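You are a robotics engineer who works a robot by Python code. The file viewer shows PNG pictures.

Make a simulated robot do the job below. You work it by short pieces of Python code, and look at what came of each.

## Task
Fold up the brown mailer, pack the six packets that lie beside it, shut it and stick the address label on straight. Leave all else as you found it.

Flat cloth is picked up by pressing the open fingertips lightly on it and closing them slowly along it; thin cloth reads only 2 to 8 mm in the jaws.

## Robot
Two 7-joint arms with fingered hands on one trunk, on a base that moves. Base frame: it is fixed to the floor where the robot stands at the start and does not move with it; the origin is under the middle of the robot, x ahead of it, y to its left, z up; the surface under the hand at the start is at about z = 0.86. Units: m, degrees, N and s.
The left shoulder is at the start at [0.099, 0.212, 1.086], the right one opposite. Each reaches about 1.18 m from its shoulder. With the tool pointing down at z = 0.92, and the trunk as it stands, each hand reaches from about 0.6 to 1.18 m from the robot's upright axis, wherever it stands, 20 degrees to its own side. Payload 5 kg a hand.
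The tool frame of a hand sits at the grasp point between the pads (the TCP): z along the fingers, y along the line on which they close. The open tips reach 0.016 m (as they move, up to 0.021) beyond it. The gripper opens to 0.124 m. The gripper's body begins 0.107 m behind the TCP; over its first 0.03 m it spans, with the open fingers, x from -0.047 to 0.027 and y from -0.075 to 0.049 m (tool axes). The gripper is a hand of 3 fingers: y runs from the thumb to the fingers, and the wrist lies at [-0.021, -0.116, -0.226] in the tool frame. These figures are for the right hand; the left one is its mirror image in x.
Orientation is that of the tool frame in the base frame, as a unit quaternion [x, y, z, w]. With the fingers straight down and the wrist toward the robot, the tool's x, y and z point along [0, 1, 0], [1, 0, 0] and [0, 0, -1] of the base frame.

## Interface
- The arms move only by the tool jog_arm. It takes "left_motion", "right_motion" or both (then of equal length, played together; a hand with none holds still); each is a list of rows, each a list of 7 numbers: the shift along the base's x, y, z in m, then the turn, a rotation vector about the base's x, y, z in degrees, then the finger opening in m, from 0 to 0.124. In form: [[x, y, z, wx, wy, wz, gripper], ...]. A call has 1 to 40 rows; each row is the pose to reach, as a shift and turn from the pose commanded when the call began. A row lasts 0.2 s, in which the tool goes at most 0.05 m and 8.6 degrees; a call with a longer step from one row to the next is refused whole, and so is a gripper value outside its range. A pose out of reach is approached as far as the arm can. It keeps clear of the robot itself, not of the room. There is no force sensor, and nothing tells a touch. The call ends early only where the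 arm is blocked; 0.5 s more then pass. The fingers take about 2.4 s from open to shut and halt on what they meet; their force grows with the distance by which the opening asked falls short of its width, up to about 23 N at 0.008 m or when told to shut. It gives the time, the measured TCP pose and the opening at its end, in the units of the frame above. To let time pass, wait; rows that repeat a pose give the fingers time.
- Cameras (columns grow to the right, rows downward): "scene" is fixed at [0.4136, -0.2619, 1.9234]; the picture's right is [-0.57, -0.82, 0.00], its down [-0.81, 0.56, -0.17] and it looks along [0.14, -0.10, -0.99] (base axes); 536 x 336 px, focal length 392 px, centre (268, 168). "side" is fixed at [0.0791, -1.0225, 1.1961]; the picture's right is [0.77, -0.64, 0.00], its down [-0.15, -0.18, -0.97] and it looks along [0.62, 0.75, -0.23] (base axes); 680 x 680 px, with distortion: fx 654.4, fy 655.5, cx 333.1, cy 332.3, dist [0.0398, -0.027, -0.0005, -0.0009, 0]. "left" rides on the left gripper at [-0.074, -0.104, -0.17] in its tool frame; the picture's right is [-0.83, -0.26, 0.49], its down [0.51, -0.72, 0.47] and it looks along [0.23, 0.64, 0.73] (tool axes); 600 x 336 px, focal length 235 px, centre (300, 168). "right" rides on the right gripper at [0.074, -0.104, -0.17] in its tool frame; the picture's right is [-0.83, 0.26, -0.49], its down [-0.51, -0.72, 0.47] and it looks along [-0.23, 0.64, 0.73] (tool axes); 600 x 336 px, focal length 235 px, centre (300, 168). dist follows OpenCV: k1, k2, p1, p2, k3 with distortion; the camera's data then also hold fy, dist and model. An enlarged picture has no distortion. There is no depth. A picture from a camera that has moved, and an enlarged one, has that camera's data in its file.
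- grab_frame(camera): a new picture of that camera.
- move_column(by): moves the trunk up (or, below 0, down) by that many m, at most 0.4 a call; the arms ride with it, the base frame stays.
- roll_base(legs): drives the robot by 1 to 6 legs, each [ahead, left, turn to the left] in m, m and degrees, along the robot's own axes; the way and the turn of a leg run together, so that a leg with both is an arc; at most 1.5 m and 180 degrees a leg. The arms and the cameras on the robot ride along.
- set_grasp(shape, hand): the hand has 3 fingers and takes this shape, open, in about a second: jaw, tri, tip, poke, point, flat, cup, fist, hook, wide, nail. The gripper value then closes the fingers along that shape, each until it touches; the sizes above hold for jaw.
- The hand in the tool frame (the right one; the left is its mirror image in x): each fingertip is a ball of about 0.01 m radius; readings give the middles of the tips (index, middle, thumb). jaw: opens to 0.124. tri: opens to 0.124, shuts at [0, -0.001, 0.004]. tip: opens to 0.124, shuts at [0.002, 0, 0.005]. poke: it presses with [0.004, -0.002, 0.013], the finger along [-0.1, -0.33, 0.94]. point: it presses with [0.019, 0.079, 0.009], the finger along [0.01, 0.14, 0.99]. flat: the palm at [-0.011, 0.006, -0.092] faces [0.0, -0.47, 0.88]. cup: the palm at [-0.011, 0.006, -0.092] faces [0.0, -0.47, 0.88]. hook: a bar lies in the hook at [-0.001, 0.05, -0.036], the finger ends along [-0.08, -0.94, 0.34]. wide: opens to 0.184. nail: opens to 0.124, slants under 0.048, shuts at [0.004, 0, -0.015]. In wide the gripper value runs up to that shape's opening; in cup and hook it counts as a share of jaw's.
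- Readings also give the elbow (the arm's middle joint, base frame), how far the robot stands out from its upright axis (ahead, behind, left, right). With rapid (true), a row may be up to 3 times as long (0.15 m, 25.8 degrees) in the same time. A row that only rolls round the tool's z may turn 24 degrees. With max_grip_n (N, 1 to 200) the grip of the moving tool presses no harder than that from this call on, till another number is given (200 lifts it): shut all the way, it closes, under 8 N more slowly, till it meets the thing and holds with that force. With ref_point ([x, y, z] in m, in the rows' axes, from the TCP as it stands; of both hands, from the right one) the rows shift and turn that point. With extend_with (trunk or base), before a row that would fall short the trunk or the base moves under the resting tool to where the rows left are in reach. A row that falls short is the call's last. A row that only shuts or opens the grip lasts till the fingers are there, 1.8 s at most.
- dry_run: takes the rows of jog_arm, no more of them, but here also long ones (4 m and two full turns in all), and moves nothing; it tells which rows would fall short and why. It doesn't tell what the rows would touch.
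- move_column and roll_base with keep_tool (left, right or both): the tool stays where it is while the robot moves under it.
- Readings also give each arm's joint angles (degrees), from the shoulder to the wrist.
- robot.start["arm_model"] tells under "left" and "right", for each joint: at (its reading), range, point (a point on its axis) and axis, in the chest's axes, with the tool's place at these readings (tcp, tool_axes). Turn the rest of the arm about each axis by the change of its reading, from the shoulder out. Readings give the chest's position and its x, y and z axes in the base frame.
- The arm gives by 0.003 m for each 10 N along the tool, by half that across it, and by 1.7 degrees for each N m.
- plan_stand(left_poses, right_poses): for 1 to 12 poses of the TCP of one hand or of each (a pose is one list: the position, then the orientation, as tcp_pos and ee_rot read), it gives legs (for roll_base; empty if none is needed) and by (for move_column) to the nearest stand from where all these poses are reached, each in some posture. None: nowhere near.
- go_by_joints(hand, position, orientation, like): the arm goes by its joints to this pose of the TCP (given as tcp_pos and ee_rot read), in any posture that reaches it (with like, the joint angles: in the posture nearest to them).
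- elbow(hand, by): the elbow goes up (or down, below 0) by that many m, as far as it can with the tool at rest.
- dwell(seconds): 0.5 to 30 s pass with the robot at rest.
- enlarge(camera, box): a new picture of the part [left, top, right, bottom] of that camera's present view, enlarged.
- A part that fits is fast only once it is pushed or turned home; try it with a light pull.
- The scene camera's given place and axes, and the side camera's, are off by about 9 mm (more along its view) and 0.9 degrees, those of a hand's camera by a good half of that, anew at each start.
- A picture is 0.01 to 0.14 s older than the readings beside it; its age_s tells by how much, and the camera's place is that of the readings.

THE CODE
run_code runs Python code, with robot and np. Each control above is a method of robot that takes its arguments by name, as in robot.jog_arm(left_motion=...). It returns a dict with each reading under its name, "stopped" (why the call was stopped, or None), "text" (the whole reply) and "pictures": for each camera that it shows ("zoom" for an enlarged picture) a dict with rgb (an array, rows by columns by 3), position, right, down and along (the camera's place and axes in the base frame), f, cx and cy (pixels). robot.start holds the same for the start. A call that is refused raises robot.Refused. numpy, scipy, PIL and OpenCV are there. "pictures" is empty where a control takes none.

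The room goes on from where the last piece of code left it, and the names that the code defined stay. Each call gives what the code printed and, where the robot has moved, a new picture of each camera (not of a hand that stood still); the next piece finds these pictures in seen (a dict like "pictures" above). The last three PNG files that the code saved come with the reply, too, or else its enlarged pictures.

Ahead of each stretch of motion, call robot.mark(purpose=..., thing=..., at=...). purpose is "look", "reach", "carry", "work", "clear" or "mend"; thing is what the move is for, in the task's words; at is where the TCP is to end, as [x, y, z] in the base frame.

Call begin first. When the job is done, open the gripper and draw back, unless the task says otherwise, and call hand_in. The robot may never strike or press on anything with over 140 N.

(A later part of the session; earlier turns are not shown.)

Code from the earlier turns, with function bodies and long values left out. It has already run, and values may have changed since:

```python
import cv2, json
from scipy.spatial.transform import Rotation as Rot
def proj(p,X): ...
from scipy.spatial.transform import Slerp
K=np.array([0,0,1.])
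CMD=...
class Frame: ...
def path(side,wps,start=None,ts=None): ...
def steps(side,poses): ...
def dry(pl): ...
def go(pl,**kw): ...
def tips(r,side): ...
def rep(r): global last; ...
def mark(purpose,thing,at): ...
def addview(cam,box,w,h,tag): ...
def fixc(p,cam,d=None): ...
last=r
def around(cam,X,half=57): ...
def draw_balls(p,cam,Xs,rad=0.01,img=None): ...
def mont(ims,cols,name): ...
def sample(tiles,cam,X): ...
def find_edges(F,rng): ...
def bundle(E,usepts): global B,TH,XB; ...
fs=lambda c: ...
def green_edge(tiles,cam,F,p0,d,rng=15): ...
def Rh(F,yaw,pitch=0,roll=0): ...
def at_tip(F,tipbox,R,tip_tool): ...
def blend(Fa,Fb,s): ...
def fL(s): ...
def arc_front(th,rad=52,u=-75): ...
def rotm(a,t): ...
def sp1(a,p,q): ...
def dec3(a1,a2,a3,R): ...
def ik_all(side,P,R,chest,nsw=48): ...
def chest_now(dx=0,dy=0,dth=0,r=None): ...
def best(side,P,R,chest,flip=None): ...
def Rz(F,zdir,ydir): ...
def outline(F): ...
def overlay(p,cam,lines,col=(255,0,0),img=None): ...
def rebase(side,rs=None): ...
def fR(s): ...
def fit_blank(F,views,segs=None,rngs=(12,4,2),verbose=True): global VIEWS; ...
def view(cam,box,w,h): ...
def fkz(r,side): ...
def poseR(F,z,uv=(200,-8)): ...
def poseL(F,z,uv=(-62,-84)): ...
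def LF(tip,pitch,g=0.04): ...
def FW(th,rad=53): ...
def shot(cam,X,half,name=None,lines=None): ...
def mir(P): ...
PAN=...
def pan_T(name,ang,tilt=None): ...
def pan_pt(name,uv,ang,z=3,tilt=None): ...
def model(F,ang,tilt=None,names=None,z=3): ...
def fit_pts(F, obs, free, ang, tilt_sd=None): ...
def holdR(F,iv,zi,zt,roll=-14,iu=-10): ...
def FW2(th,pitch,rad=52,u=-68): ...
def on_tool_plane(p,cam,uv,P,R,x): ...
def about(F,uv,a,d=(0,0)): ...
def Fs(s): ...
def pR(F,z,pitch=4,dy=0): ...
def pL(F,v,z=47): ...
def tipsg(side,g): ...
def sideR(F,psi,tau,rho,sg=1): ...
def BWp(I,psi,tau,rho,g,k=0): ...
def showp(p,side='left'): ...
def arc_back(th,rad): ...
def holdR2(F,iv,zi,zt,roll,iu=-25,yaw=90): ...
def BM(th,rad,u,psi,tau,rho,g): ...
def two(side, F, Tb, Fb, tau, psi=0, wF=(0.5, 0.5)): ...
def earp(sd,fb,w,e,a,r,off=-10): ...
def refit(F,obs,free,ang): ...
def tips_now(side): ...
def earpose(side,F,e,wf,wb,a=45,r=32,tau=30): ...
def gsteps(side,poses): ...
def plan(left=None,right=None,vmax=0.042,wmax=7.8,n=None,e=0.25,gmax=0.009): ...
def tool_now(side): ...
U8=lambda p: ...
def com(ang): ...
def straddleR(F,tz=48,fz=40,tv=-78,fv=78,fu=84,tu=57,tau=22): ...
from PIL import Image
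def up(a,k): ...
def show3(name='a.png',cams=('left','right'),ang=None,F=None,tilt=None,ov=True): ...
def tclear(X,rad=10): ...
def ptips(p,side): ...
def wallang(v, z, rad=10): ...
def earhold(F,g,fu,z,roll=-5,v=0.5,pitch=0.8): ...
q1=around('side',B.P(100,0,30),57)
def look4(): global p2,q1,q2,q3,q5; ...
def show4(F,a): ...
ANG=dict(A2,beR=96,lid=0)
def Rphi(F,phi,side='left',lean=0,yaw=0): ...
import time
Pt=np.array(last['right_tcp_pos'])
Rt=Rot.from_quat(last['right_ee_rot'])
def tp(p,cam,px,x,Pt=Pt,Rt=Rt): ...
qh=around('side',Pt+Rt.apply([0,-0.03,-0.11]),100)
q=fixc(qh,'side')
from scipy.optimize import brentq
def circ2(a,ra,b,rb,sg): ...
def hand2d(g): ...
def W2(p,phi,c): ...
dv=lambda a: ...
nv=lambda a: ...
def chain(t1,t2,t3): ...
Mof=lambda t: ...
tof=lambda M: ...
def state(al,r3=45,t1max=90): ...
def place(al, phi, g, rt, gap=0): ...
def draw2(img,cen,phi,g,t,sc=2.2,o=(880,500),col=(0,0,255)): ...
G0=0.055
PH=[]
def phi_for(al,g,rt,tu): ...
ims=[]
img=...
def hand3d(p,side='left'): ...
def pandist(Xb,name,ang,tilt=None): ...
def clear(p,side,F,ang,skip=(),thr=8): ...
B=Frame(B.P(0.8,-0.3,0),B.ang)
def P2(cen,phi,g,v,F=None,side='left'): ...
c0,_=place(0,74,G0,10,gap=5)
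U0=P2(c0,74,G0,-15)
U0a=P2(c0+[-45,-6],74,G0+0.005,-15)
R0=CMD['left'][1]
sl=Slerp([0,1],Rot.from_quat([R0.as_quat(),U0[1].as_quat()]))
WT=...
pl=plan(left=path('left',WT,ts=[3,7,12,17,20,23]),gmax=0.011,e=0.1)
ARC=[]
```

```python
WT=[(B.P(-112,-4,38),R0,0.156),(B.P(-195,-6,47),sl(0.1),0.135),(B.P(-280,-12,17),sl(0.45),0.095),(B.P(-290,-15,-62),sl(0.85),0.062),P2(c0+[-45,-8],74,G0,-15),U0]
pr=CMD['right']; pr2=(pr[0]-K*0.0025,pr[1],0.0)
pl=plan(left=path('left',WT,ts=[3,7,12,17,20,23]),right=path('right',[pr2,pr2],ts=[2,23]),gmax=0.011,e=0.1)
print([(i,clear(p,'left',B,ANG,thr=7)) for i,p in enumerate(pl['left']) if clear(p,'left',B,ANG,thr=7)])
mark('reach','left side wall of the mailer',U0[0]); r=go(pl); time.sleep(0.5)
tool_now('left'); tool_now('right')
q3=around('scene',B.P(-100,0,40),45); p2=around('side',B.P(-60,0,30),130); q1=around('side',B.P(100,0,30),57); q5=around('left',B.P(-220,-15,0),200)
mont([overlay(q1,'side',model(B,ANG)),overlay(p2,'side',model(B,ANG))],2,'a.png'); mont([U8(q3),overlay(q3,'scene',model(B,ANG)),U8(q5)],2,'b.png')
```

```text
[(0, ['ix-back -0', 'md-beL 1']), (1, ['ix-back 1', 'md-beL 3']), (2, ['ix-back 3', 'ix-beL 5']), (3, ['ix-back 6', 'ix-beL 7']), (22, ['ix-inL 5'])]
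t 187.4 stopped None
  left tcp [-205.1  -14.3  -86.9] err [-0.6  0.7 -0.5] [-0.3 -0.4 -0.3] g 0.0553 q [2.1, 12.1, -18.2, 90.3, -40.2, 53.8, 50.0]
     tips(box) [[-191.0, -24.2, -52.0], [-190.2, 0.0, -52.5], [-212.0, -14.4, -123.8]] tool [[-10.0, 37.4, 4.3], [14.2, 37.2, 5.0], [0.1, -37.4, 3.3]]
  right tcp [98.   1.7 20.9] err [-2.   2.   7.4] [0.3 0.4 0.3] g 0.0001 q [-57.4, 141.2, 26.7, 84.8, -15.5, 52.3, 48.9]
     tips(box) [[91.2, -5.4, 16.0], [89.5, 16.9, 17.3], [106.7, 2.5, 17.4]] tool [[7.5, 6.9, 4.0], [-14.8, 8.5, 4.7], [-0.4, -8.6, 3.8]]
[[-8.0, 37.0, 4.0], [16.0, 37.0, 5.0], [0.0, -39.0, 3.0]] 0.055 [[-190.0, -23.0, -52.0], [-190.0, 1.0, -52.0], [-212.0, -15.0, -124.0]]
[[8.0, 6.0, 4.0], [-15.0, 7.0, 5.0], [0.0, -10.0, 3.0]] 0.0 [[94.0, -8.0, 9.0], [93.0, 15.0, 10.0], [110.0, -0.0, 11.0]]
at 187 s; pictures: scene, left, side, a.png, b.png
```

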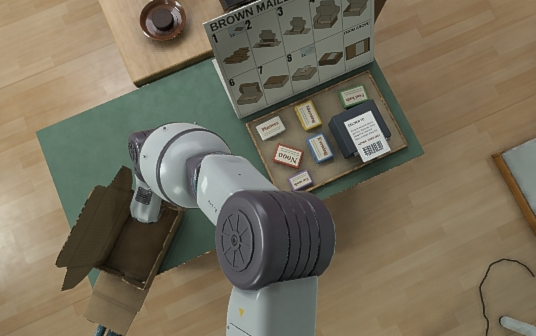

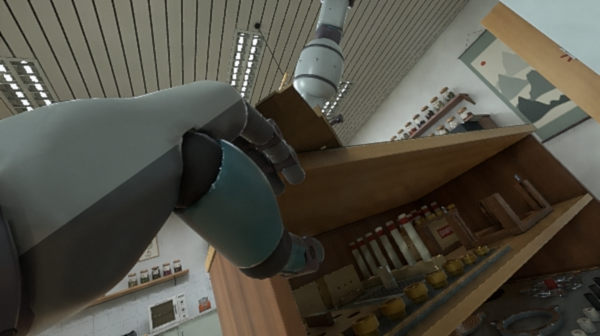

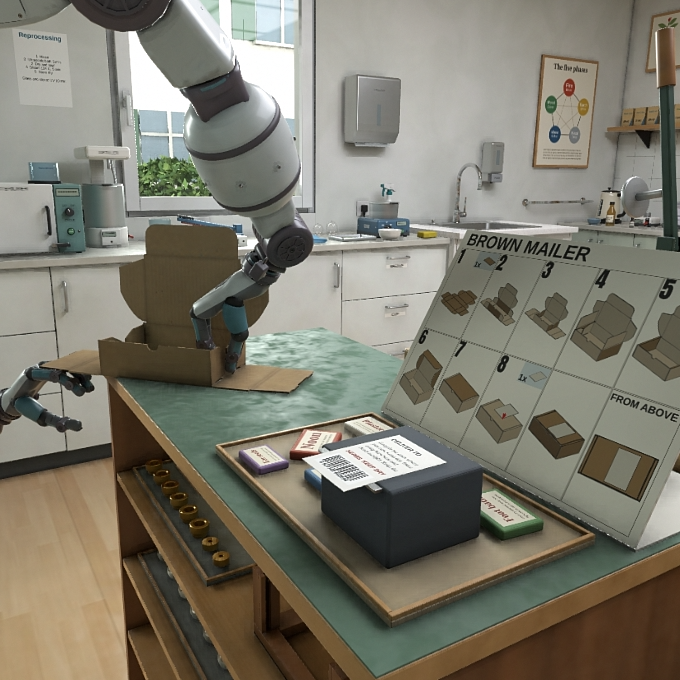

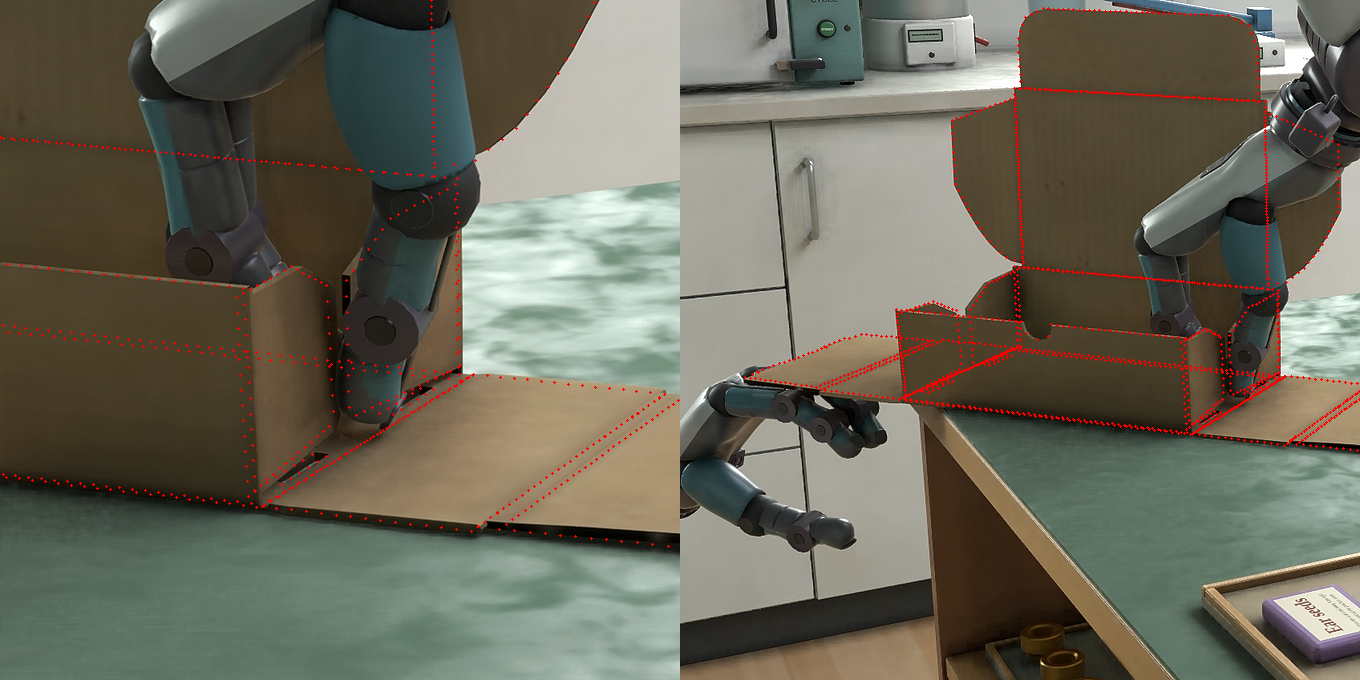

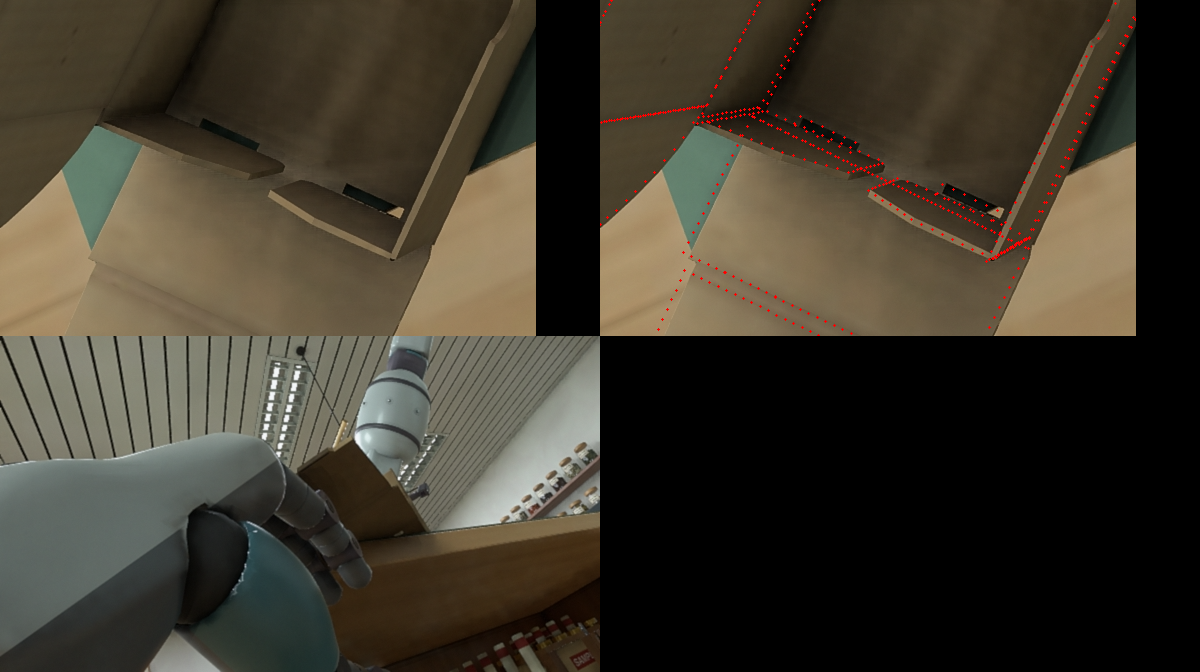

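```python
qh=around('side',B.P(-240,-15,-60),62)
pn=(np.array(last['left_tcp_pos']),Rot.from_quat(last['left_ee_rot']),0.055)
n,X,rr=hand3d(pn); img=U8(qh)
for k in range(len(n)):
    if n[k] in('ix','th','nail') and (k%5 in (0,4) or n[k]=='nail'): img=draw_balls(qh,'side',[X[k]],rad=rr[k]/1000,img=img)
Image.fromarray(up(overlay(qh,'side',model(B,ANG,names=['inL','outL']),col=(255,255,0),img=img),1.4)).save('a.png')
```

```text
at 187 s; pictures: a.png
```

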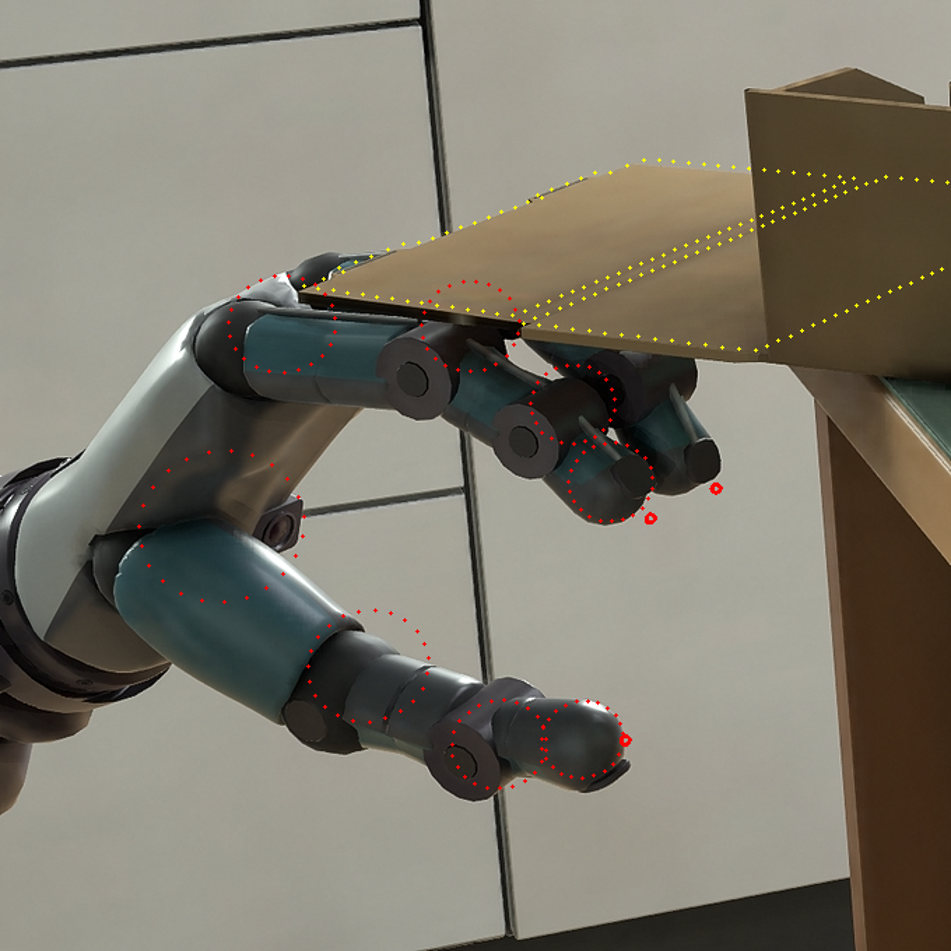

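```python
pl=plan(left=path('left',[a[1] for a in ARC[1:7]]),vmax=0.02,e=0.2); print(len(pl['left']))
mark('work','left side wall of the mailer',ARC[6][1][0]); r=go(pl)
def lookL(t,name='a.png'):
    global q3,p2,q5
    q3=around('scene',B.P(-100,0,60),45); p2=around('side',B.P(-110,0,70),75); q5=around('left',B.P(-105,0,60),150); a=dict(ANG,outL=t[0],topL=t[1],inL=t[2])
    nm=['outL','topL','inL','front','back','dustL']
    mont([U8(p2),overlay(p2,'side',model(B,a,names=nm))],2,'a.png'); mont([U8(q3),overlay(q3,'scene',model(B,a,names=nm)),U8(q5),overlay(q5,'left',model(B,a,names=nm))],2,'b.png')
lookL(ARC[6][2])
```

```text
13
t 190.3 stopped None
  left tcp [-131.5   -6.6   84.7] err [-0.3 -0.6  1.4] [-0.1  0.1 -0. ] g 0.0556 q [9.7, 18.3, -28.1, 111.0, -48.9, 27.9, 68.5]
     tips(box) [[-115.8, -16.5, 118.9], [-115.2, 7.7, 118.5], [-139.9, -6.5, 48.1]] tool [[-10.0, 37.4, 4.3], [14.2, 37.2, 5.0], [0.1, -37.4, 3.3]]
  right tcp [98.2  1.8 20.8] err [-1.8  2.   7.3] [0.3 0.4 0.3] g 0.0001 q [-57.4, 141.2, 26.7, 84.9, -15.5, 52.2, 48.9]
     tips(box) [[91.5, -5.3, 15.9], [90.9, 18.0, 17.2], [106.9, 2.5, 17.3]] tool [[7.5, 6.9, 4.0], [-15.9, 7.4, 4.9], [-0.4, -8.6, 3.8]]
at 190 s; pictures: scene, left, side, a.png, b.png
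```

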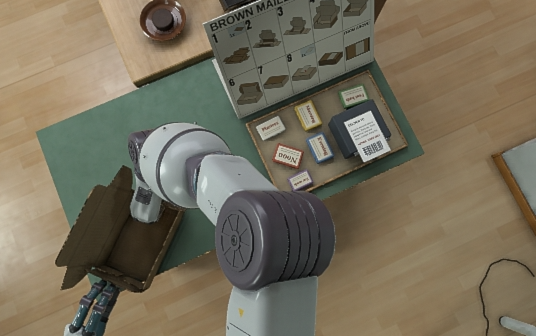

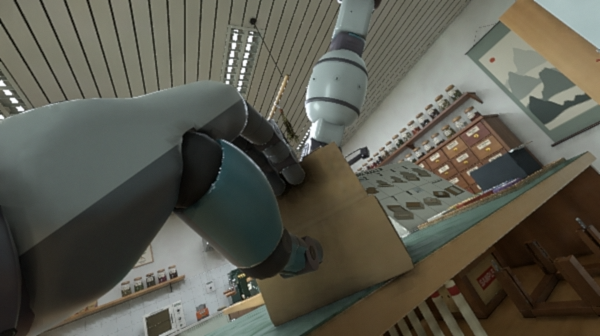

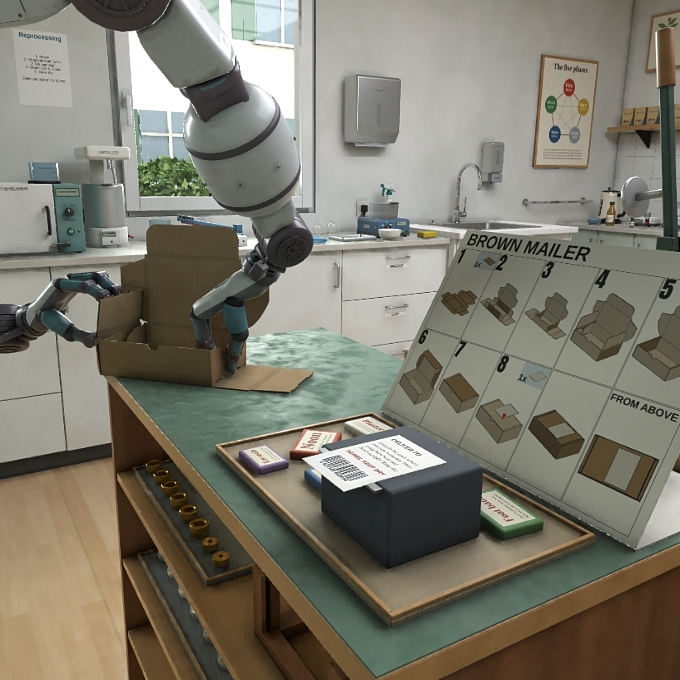

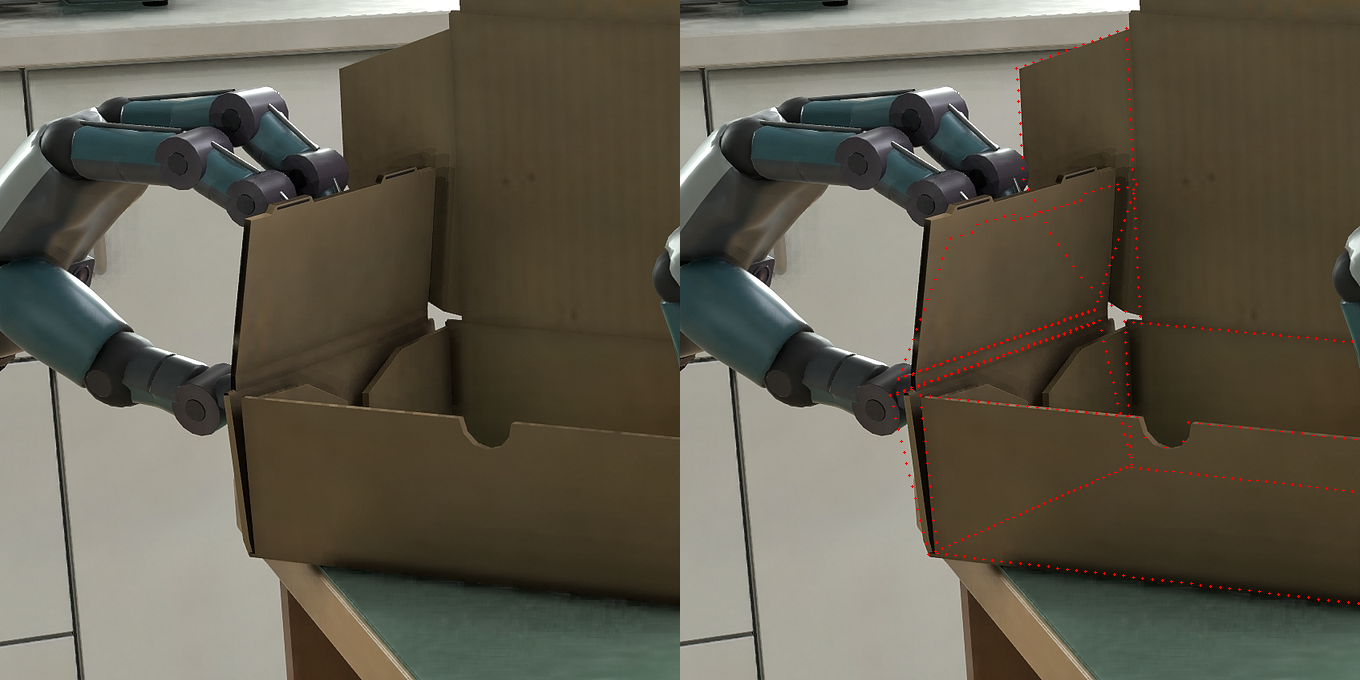

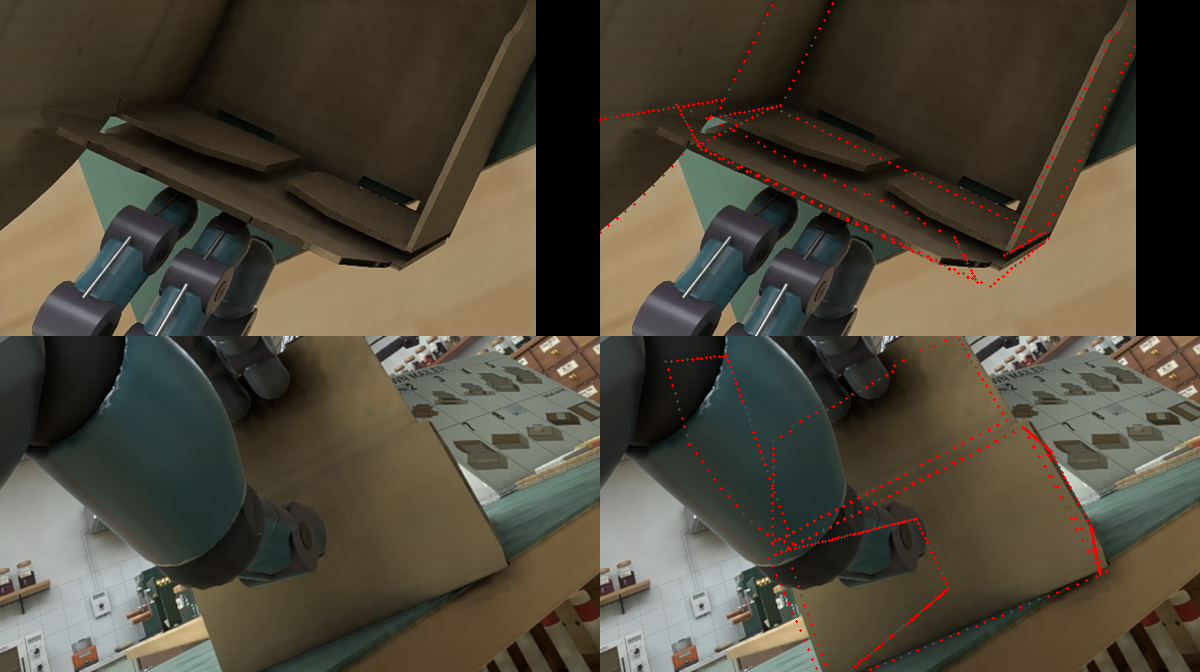

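```python
pl=plan(left=path('left',[a[1] for a in ARC[7:11]]),vmax=0.012,wmax=4,e=0.2); print(len(pl['left']))
mark('work','left inner wall of the mailer',ARC[-1][1][0]); r=go(pl)
lookL(ARC[10][2])
```

```text
11
t 193.0 stopped None
  left tcp [-96.   -3.5  57.9] err [-1.   0.5  0.5] [-0.4 -0.   0.4] g 0.0557 q [72.8, 40.1, -96.7, 119.4, -18.5, -26.3, 79.6]
     tips(box) [[-63.1, -13.2, 76.5], [-63.7, 12.6, 75.7], [-124.2, -3.8, 33.2]] tool [[-10.0, 37.4, 4.3], [15.8, 36.7, 4.6], [0.1, -37.4, 3.3]]
  right tcp [99.4  0.3 20.8] err [-0.6  0.6  7.3] [0.2 0.3 0.3] g 0.0001 q [-57.4, 141.2, 26.7, 84.8, -15.6, 52.2, 48.9]
     tips(box) [[92.7, -6.8, 15.9], [92.1, 16.6, 17.1], [108.2, 1.1, 17.3]] tool [[7.5, 6.9, 4.0], [-15.9, 7.4, 4.9], [-0.4, -8.6, 3.8]]
at 193 s; pictures: scene, left, side, a.png, b.png
```

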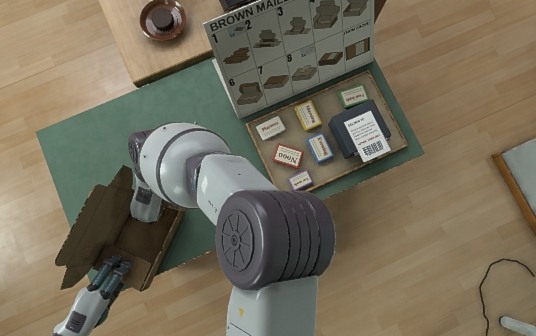

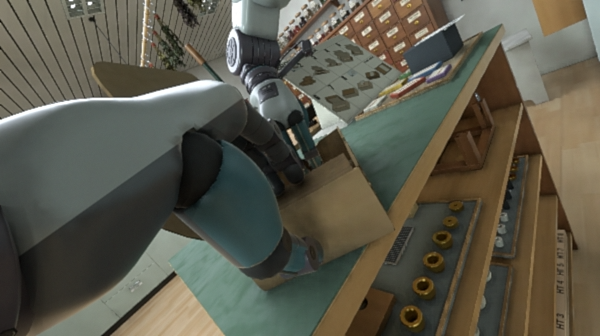

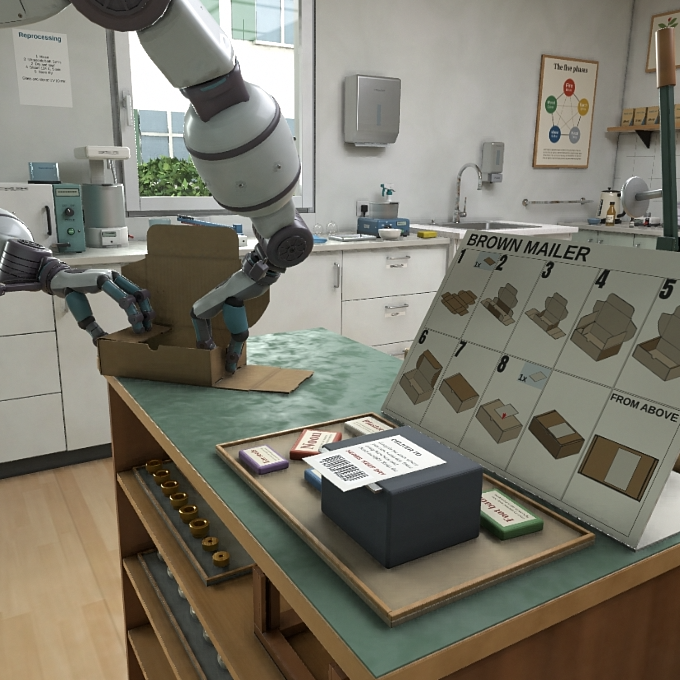

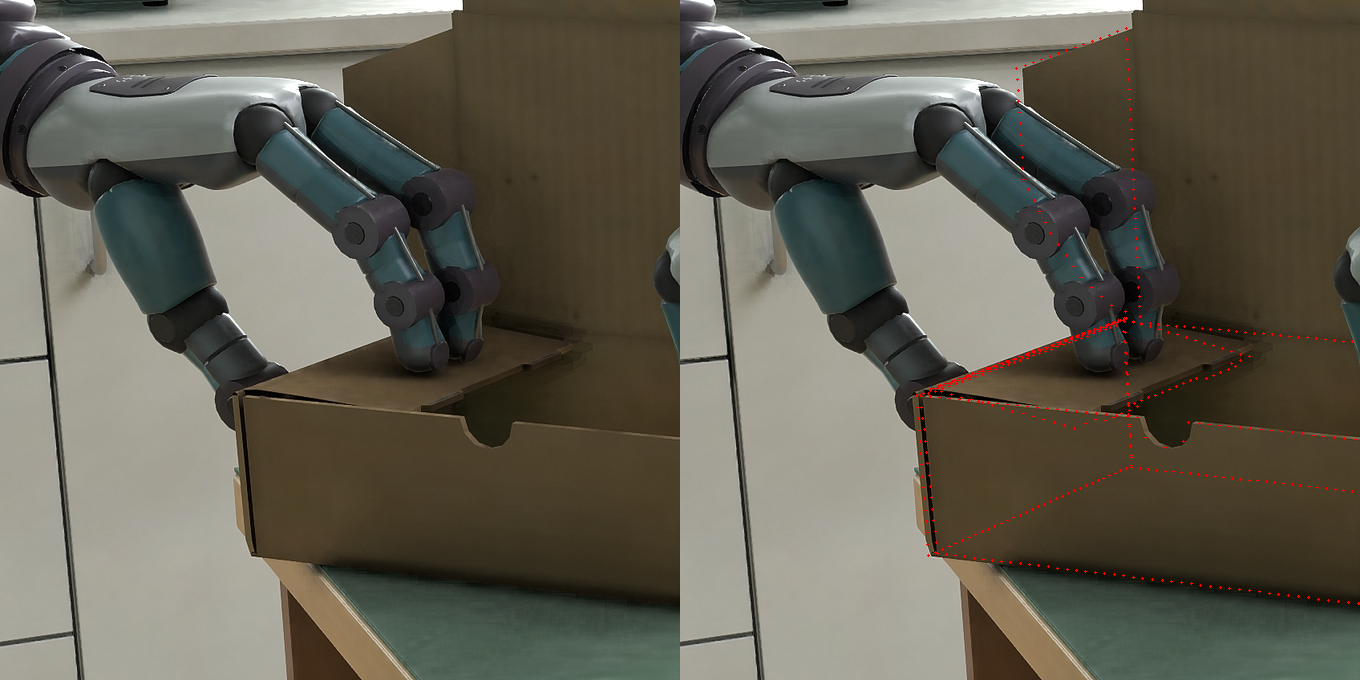

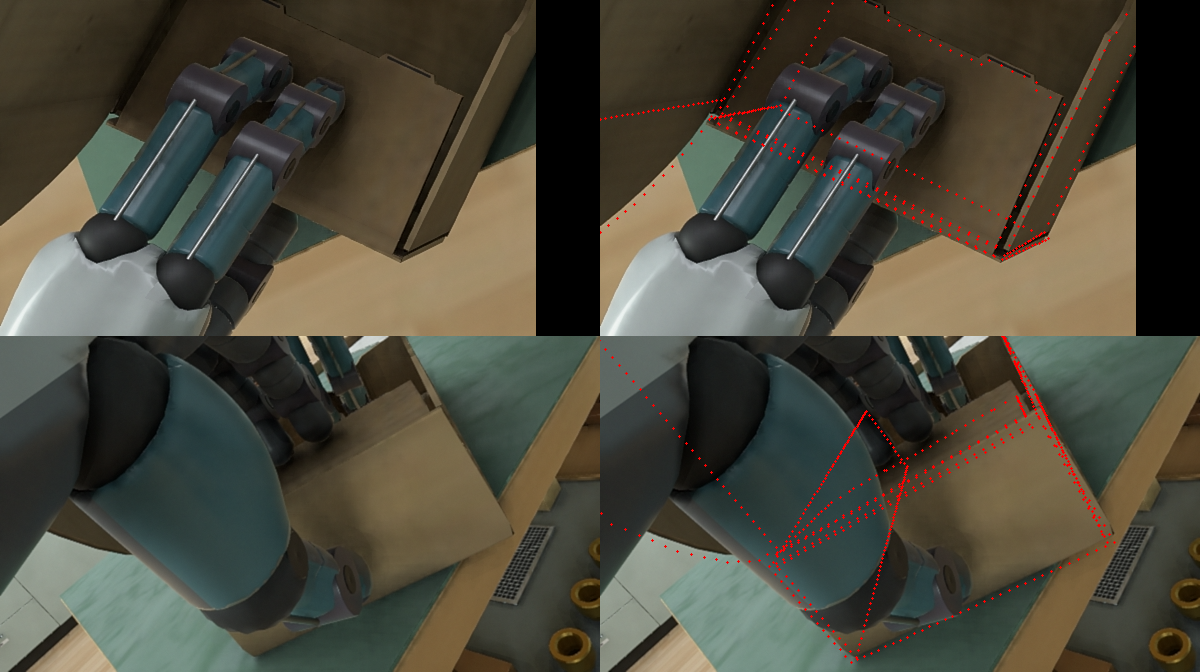

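```python
B=Frame(B.P(1.0,0,0),B.ang)
def pinchpose(al,rt,tz,tu=-120.3,t2=None):
    t=state(al); c=chain(*t); f=c[2]+dv(al)*rt+nv(al)*11; th=np.array([tu,tz]); D=np.linalg.norm(f-th)
    g=brentq(lambda g:np.linalg.norm(hand2d(g)['F'][3][0]-hand2d(g)['T'][3][0])-D,0,0.12); h=hand2d(g); a=h['F'][3][0]-h['T'][3][0]
    ph=np.degrees(np.arctan2(*(f-th)[::-1])-np.arctan2(-a[1],a[0])); cen=th-W2(h['T'][3][0],ph,(0,0)); return cen,ph,g,t
ST=[]
for al,rt,tz in ((205,42,32),(225,43,30),(242,44,27),(254,45,24),(264,45,22)):
    cen,ph,g,t=pinchpose(al,rt,tz); ST.append((P2(cen,ph,g,-4),t)); print(al,cen.round(1),round(ph,1),round(g,4),np.round(t),clear(ST[-1][0],'left',B,dict(ANG,outL=t[0],topL=t[1],inL=t[2])))
def stair(pl,side,step=0.0035):
    g=CMD[side][2]; out=[]; L=pl[side]
    for i,(p,R,gg) in enumerate(L):
        if abs(gg-g)>=step and (abs(L[-1][2]-gg)>=step or i==len(L)-1): g=gg
        elif abs(gg-g)>=step: g=L[-1][2]
        out.append((p,R,g))
    pl[side]=out; return pl
pl=stair(plan(left=path('left',[s[0] for s in ST[:3]]),n=12,e=0.1),'left'); print([round(p[2],4) for p in pl['left']])
r=go(pl,max_grip_n=200); time.sleep(0.5); tool_now('left')
lookL(ST[2][1])
```

```text
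205 [-91.9  49.9] 27.3 0.045 [90. 63. 52.] ['nail-feL 1', 'nail-outL -1', 'nail-inL -1']
225 [-93.2  41.2] 16.9 0.0363 [90. 72. 63.] ['nail-feL 2', 'nail-outL -1', 'nail-inL -1']
242 [-96.5  33.8] 9.3 0.0271 [90. 79. 73.] ['nail-feL 3', 'nail-outL -0', 'nail-inL -1']
254 [-99.8  28.9] 5.0 0.0195 [90. 84. 80.] ['th-feL 3', 'th-outL 0', 'nail-inL -1']
264 [-103.3   26. ] 2.4 0.0121 [90. 88. 86.] ['nail-base 6', 'th-feL 3', 'md-beL 5', 'th-outL 0', 'ix-inL -0']
[0.055, 0.0505, 0.0505, 0.045, 0.045, 0.0411, 0.0411, 0.0371, 0.0371, 0.0318, 0.0318, 0.0271]
t 195.8 stopped None
  left tcp [-96.5  -3.2  34.6] err [-0.1  0.8  0.8] [-0.3 -0.2  0.3] g 0.0319 q [101.6, 26.6, -119.3, 116.7, 22.6, -34.9, 71.6]
     tips(box) [[-73.8, -13.1, 35.0], [-72.2, 12.4, 34.3], [-116.4, -3.8, 29.5]] tool [[-10.0, 22.4, 3.4], [15.5, 24.0, 4.2], [-0.4, -20.5, 1.8]]
  right tcp [98.4  0.3 20.8] err [-0.6  0.6  7.3] [0.2 0.3 0.3] g 0.0001 q [-57.4, 141.2, 26.7, 84.9, -15.6, 52.2, 48.9]
     tips(box) [[91.7, -6.8, 15.9], [91.1, 16.6, 17.1], [107.3, 1.4, 18.4]] tool [[7.5, 6.9, 4.0], [-15.9, 7.4, 4.9], [-0.8, -8.8, 2.8]]
[[-8.0, 20.0, 4.0], [16.0, 21.0, 5.0], [-1.0, -19.0, 2.0]] 0.027 [[-76.0, -12.0, 33.0], [-75.0, 12.0, 33.0], [-115.0, -5.0, 29.0]]
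at 196 s; pictures: scene, left, side, a.png, b.png
```

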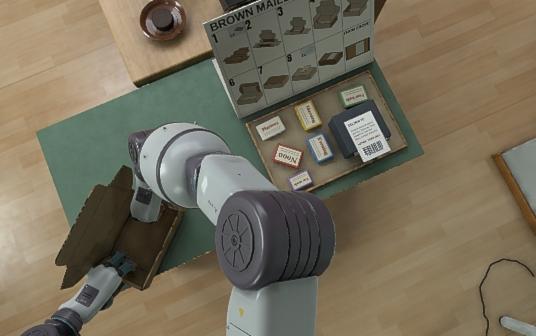

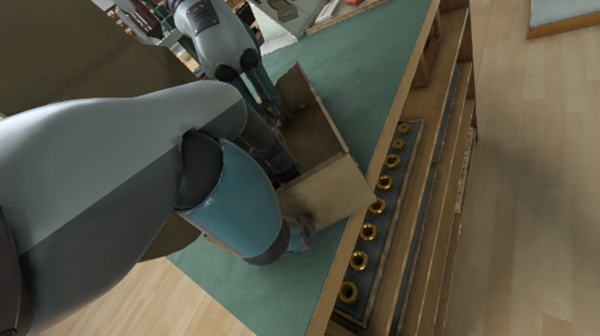

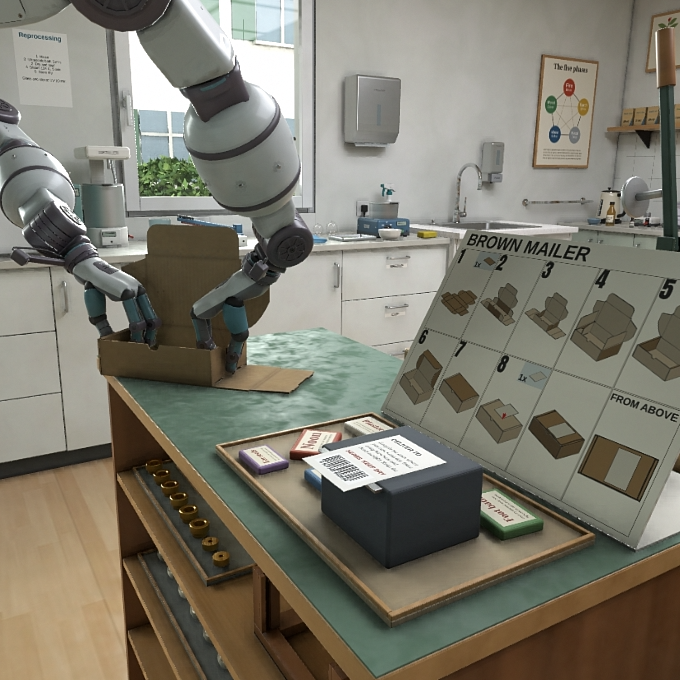

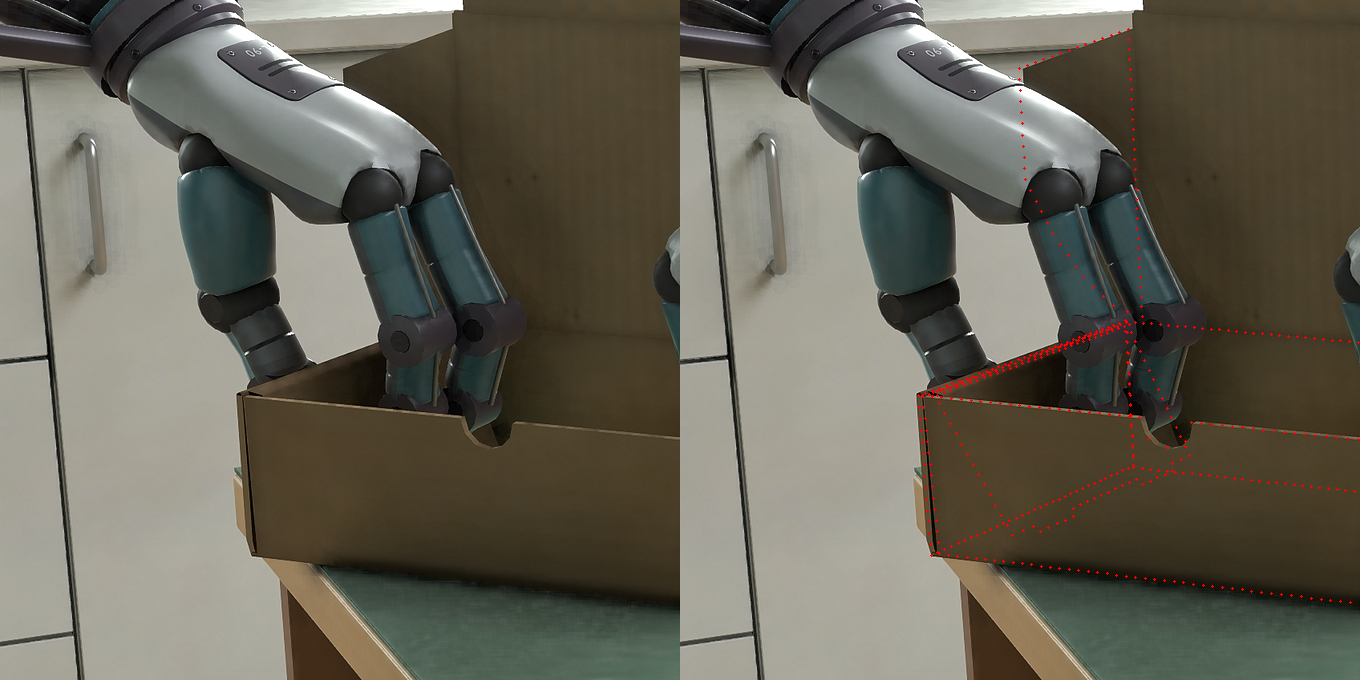

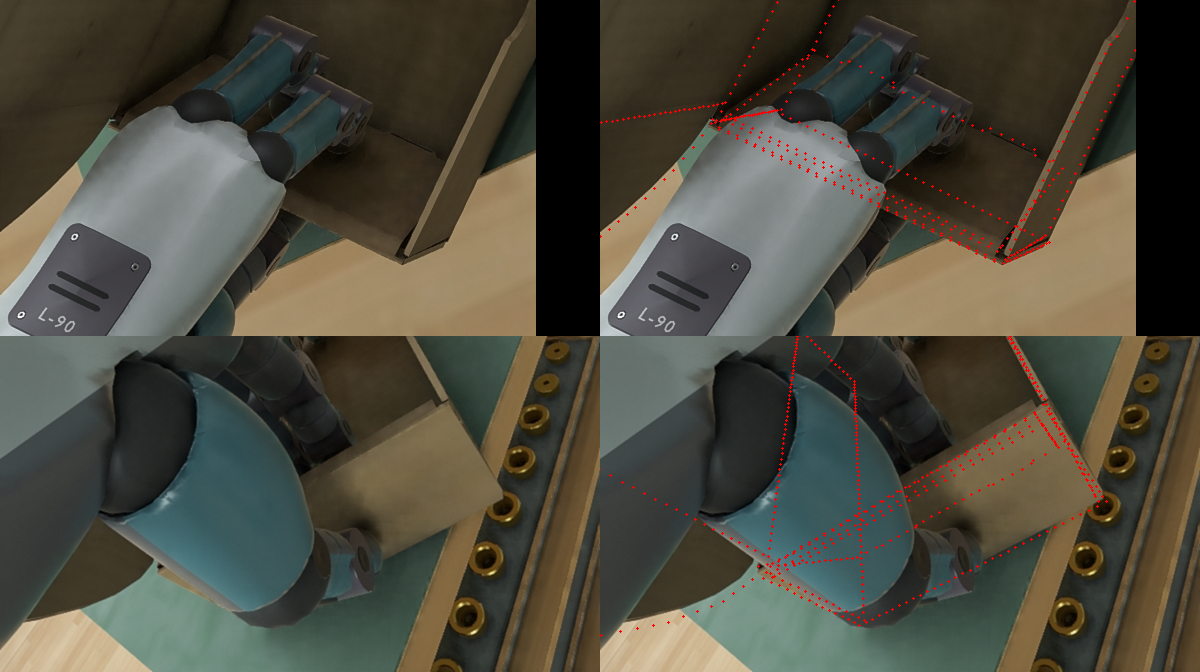

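```python
W_=[P2((-99.5,29.5),5,0.017,-4),P2((-103,27),2,0.0,-4)]
pl=plan(left=path('left',W_,ts=[4,8]),n=8,e=0.1,gmax=0.02); pl['left']=[(p,R,g) for (p,R,_),g in zip(pl['left'],(0.022,0.017,0.017,0.012,0.012,0.006,0.0,0.0))]; pl['left']+=[pl['left'][-1]]*3
r=go(pl); print(r['text'][:200]); time.sleep(1.0); tool_now('left')
lookL((90,90,90)); q6=around('right',B.P(-100,0,20),70); Image.fromarray(up(U8(q6),1.5)).save('c.png')
```

```text
t 198.6 stopped None
  left tcp [-99.4  -4.4  34.1] err [ 3.6 -0.4  7.1] [-0.2 -1.2  0. ] g 0.021 q [106.9, 22.5, -123.0, 115.2, 32.9, -34.5, 68.8]
     tips(box) [[-79.8, -12.3, 30.9], [-80.4, 11.8, 30.6], [-117.0, -4.8, 29.5]] tool [[-7.9, 19.4, 4.3], [16.2, 18.7, 4.5], [-0.4, -17.9, 3.6]]
  right tcp [98.5  0.2 20.8] err [-0.5  0.4  7.3] [0.4 0.3 0.3] g 0.0001 q [-57.4, 141.3, 26.8, 84.8, -15.5, 52.2, 48.9]
     tips(box) [[91.7, -6.9, 15.9], [91.2, 16.4, 17.2], [107.4, 1.2, 18.3]] tool [[7.5, 6.9, 4.0], [-15.9, 7.4, 4.9], [-0.8, -8.8, 2.8]]
clock: 198.6
left_tcp_pos: [0.5316, 0.0948, 0.8924]
left_ee_rot: [0.961, 0.274, 0.006, 0.027]
left_gripper_width: 0.021
left_shape: wide
left_fingertips: [[-0.0079, 0.0194, 0.0043], [0.0162, 0.0187, 0
[[-7.0, 19.0, 4.0], [17.0, 19.0, 4.0], [1.0, -18.0, 3.0]] 0.0 [[-84.0, -11.0, 24.0], [-84.0, 13.0, 24.0], [-121.0, -3.0, 24.0]]
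at 199 s; pictures: scene, left, side, a.png, b.png, c.png
```

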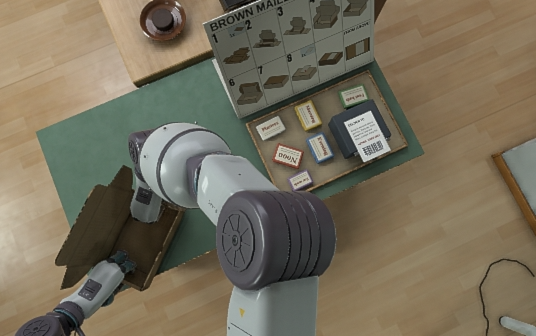

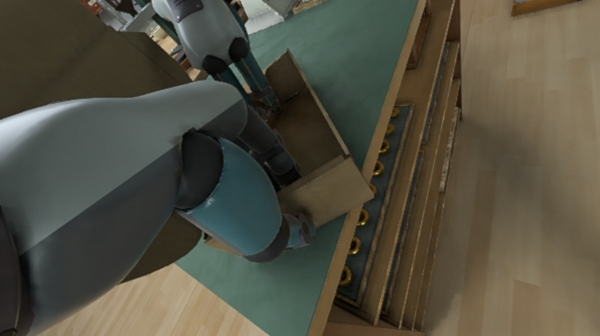

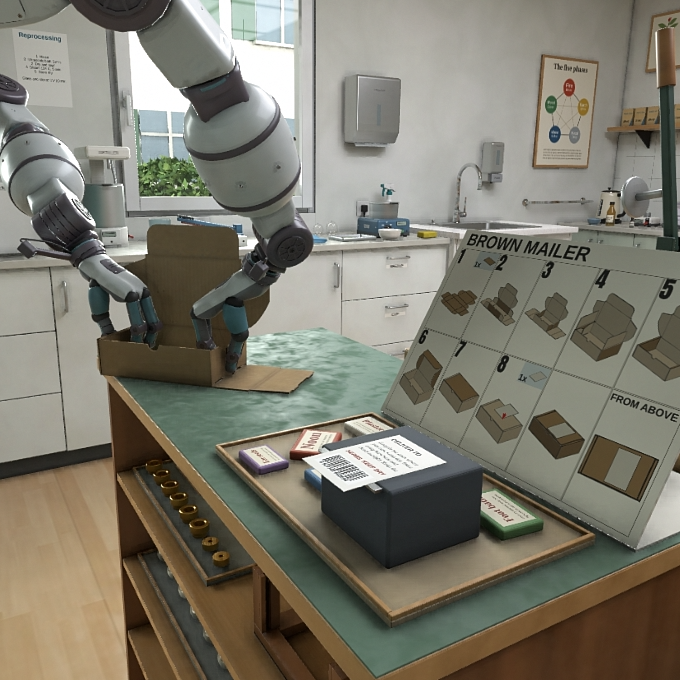

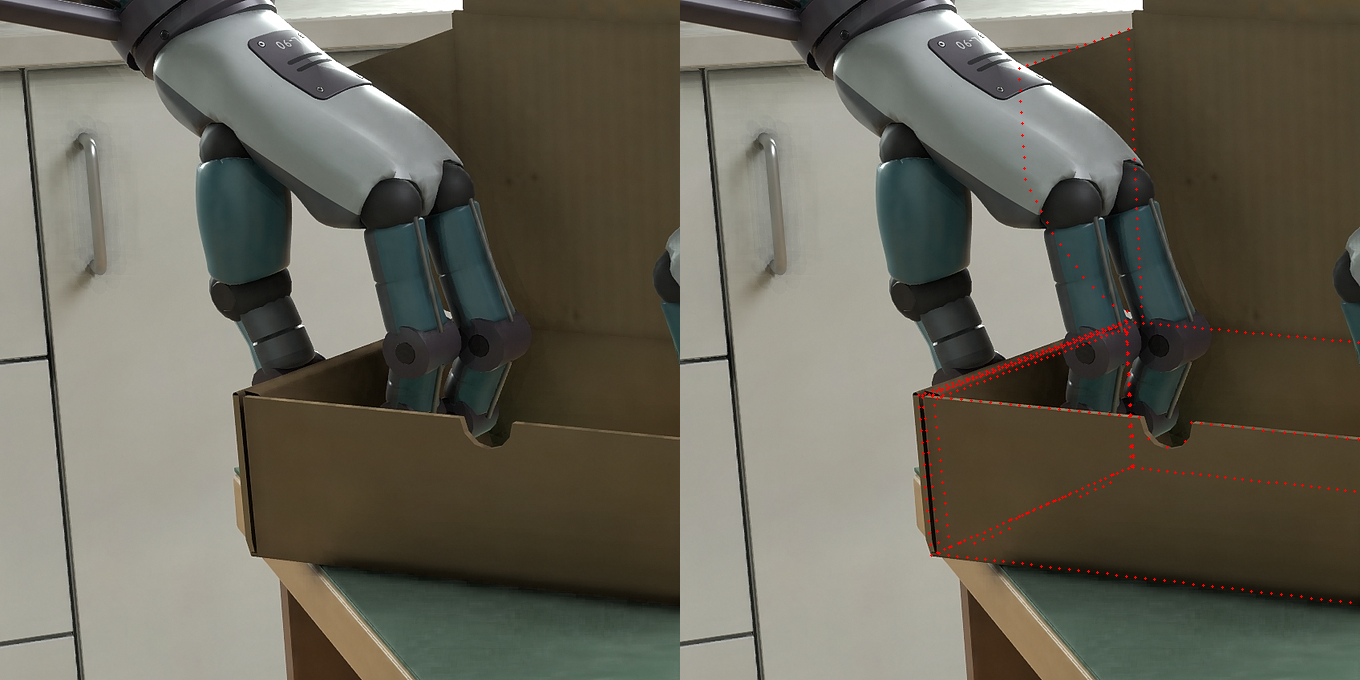

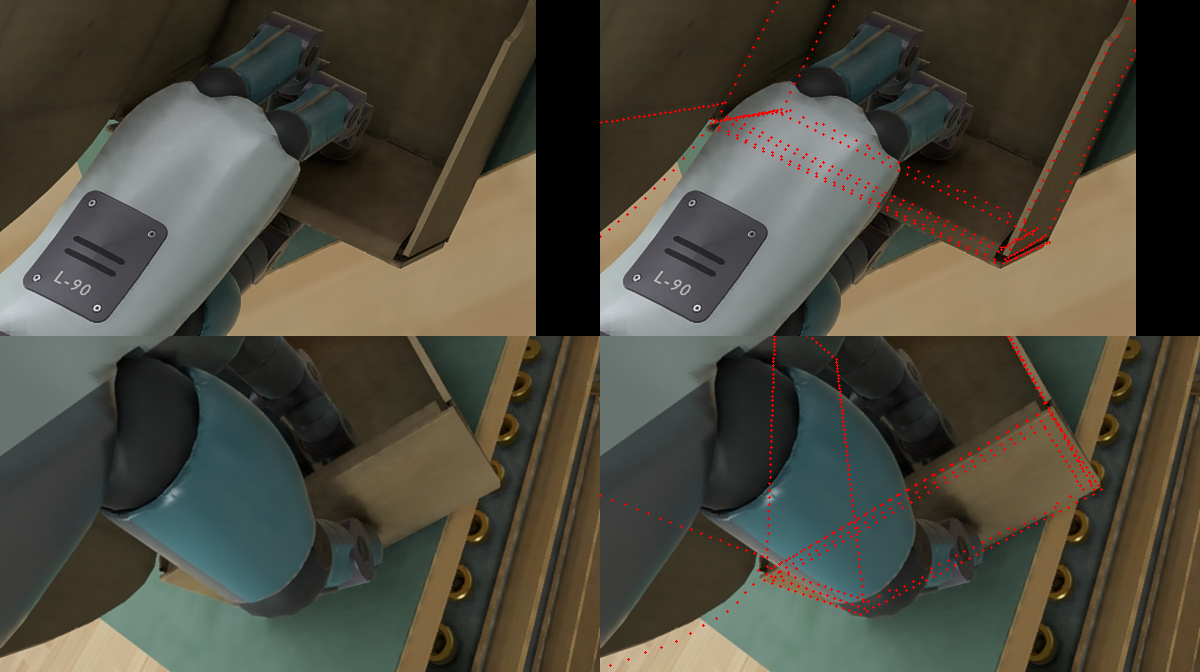

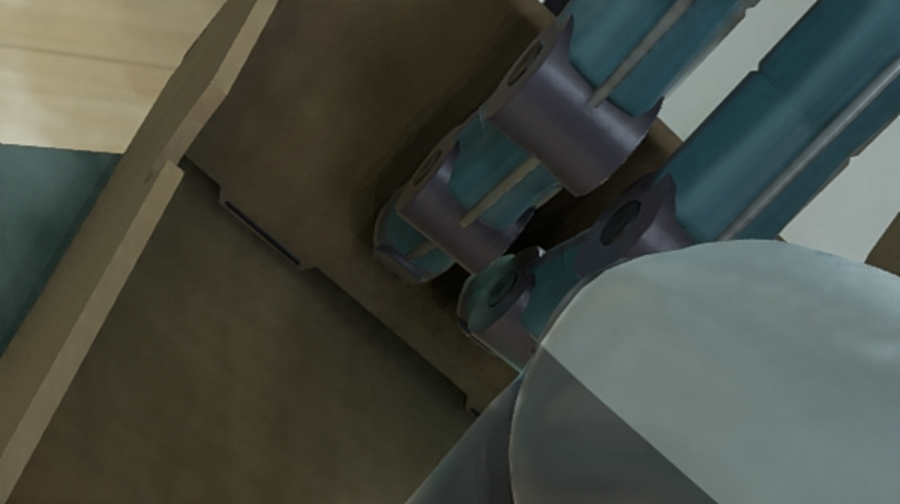

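```python
W_=[P2((-100.5,34.3),4.5,0.0,-4),P2((-102,35.2),9,0.0,-4),P2((-103.8,35.3),12,0.0,-4)]
pl=plan(left=path('left',W_,ts=[2,5,9]),n=9,e=0,gmax=0.02); pl['left']+=[pl['left'][-1]]*2
r=go(pl); time.sleep(1.0); tool_now('left')
lookL((90,90,90)); q6=around('right',B.P(-100,0,20),70); Image.fromarray(up(U8(q6),1.5)).save('c.png')
```

```text
t 201.0 stopped None
  left tcp [-103.    -2.7   34.4] err [ 0.8  1.3 -0.9] [-0.2  0.1  0. ] g 0.0195 q [99.0, 29.0, -117.7, 117.8, 18.1, -34.7, 71.9]
     tips(box) [[-82.5, -10.5, 34.1], [-82.6, 12.0, 33.3], [-118.9, -3.1, 29.4]] tool [[-7.8, 20.0, 4.5], [14.7, 19.8, 5.2], [-0.4, -16.6, 1.6]]
  right tcp [98.5  0.5 20.8] err [-0.5  0.8  7.3] [0.3 0.4 0.3] g 0.0001 q [-57.6, 141.3, 26.8, 84.8, -15.5, 52.2, 48.8]
     tips(box) [[91.7, -6.6, 15.9], [91.1, 16.8, 17.2], [107.3, 1.6, 18.3]] tool [[7.5, 6.9, 4.0], [-15.9, 7.4, 4.9], [-0.8, -8.8, 2.8]]
[[-7.0, 19.0, 5.0], [15.0, 19.0, 5.0], [1.0, -16.0, 2.0]] 0.0 [[-84.0, -11.0, 35.0], [-84.0, 11.0, 35.0], [-119.0, -3.0, 30.0]]
at 201 s; pictures: scene, left, side, a.png, b.png, c.png
```

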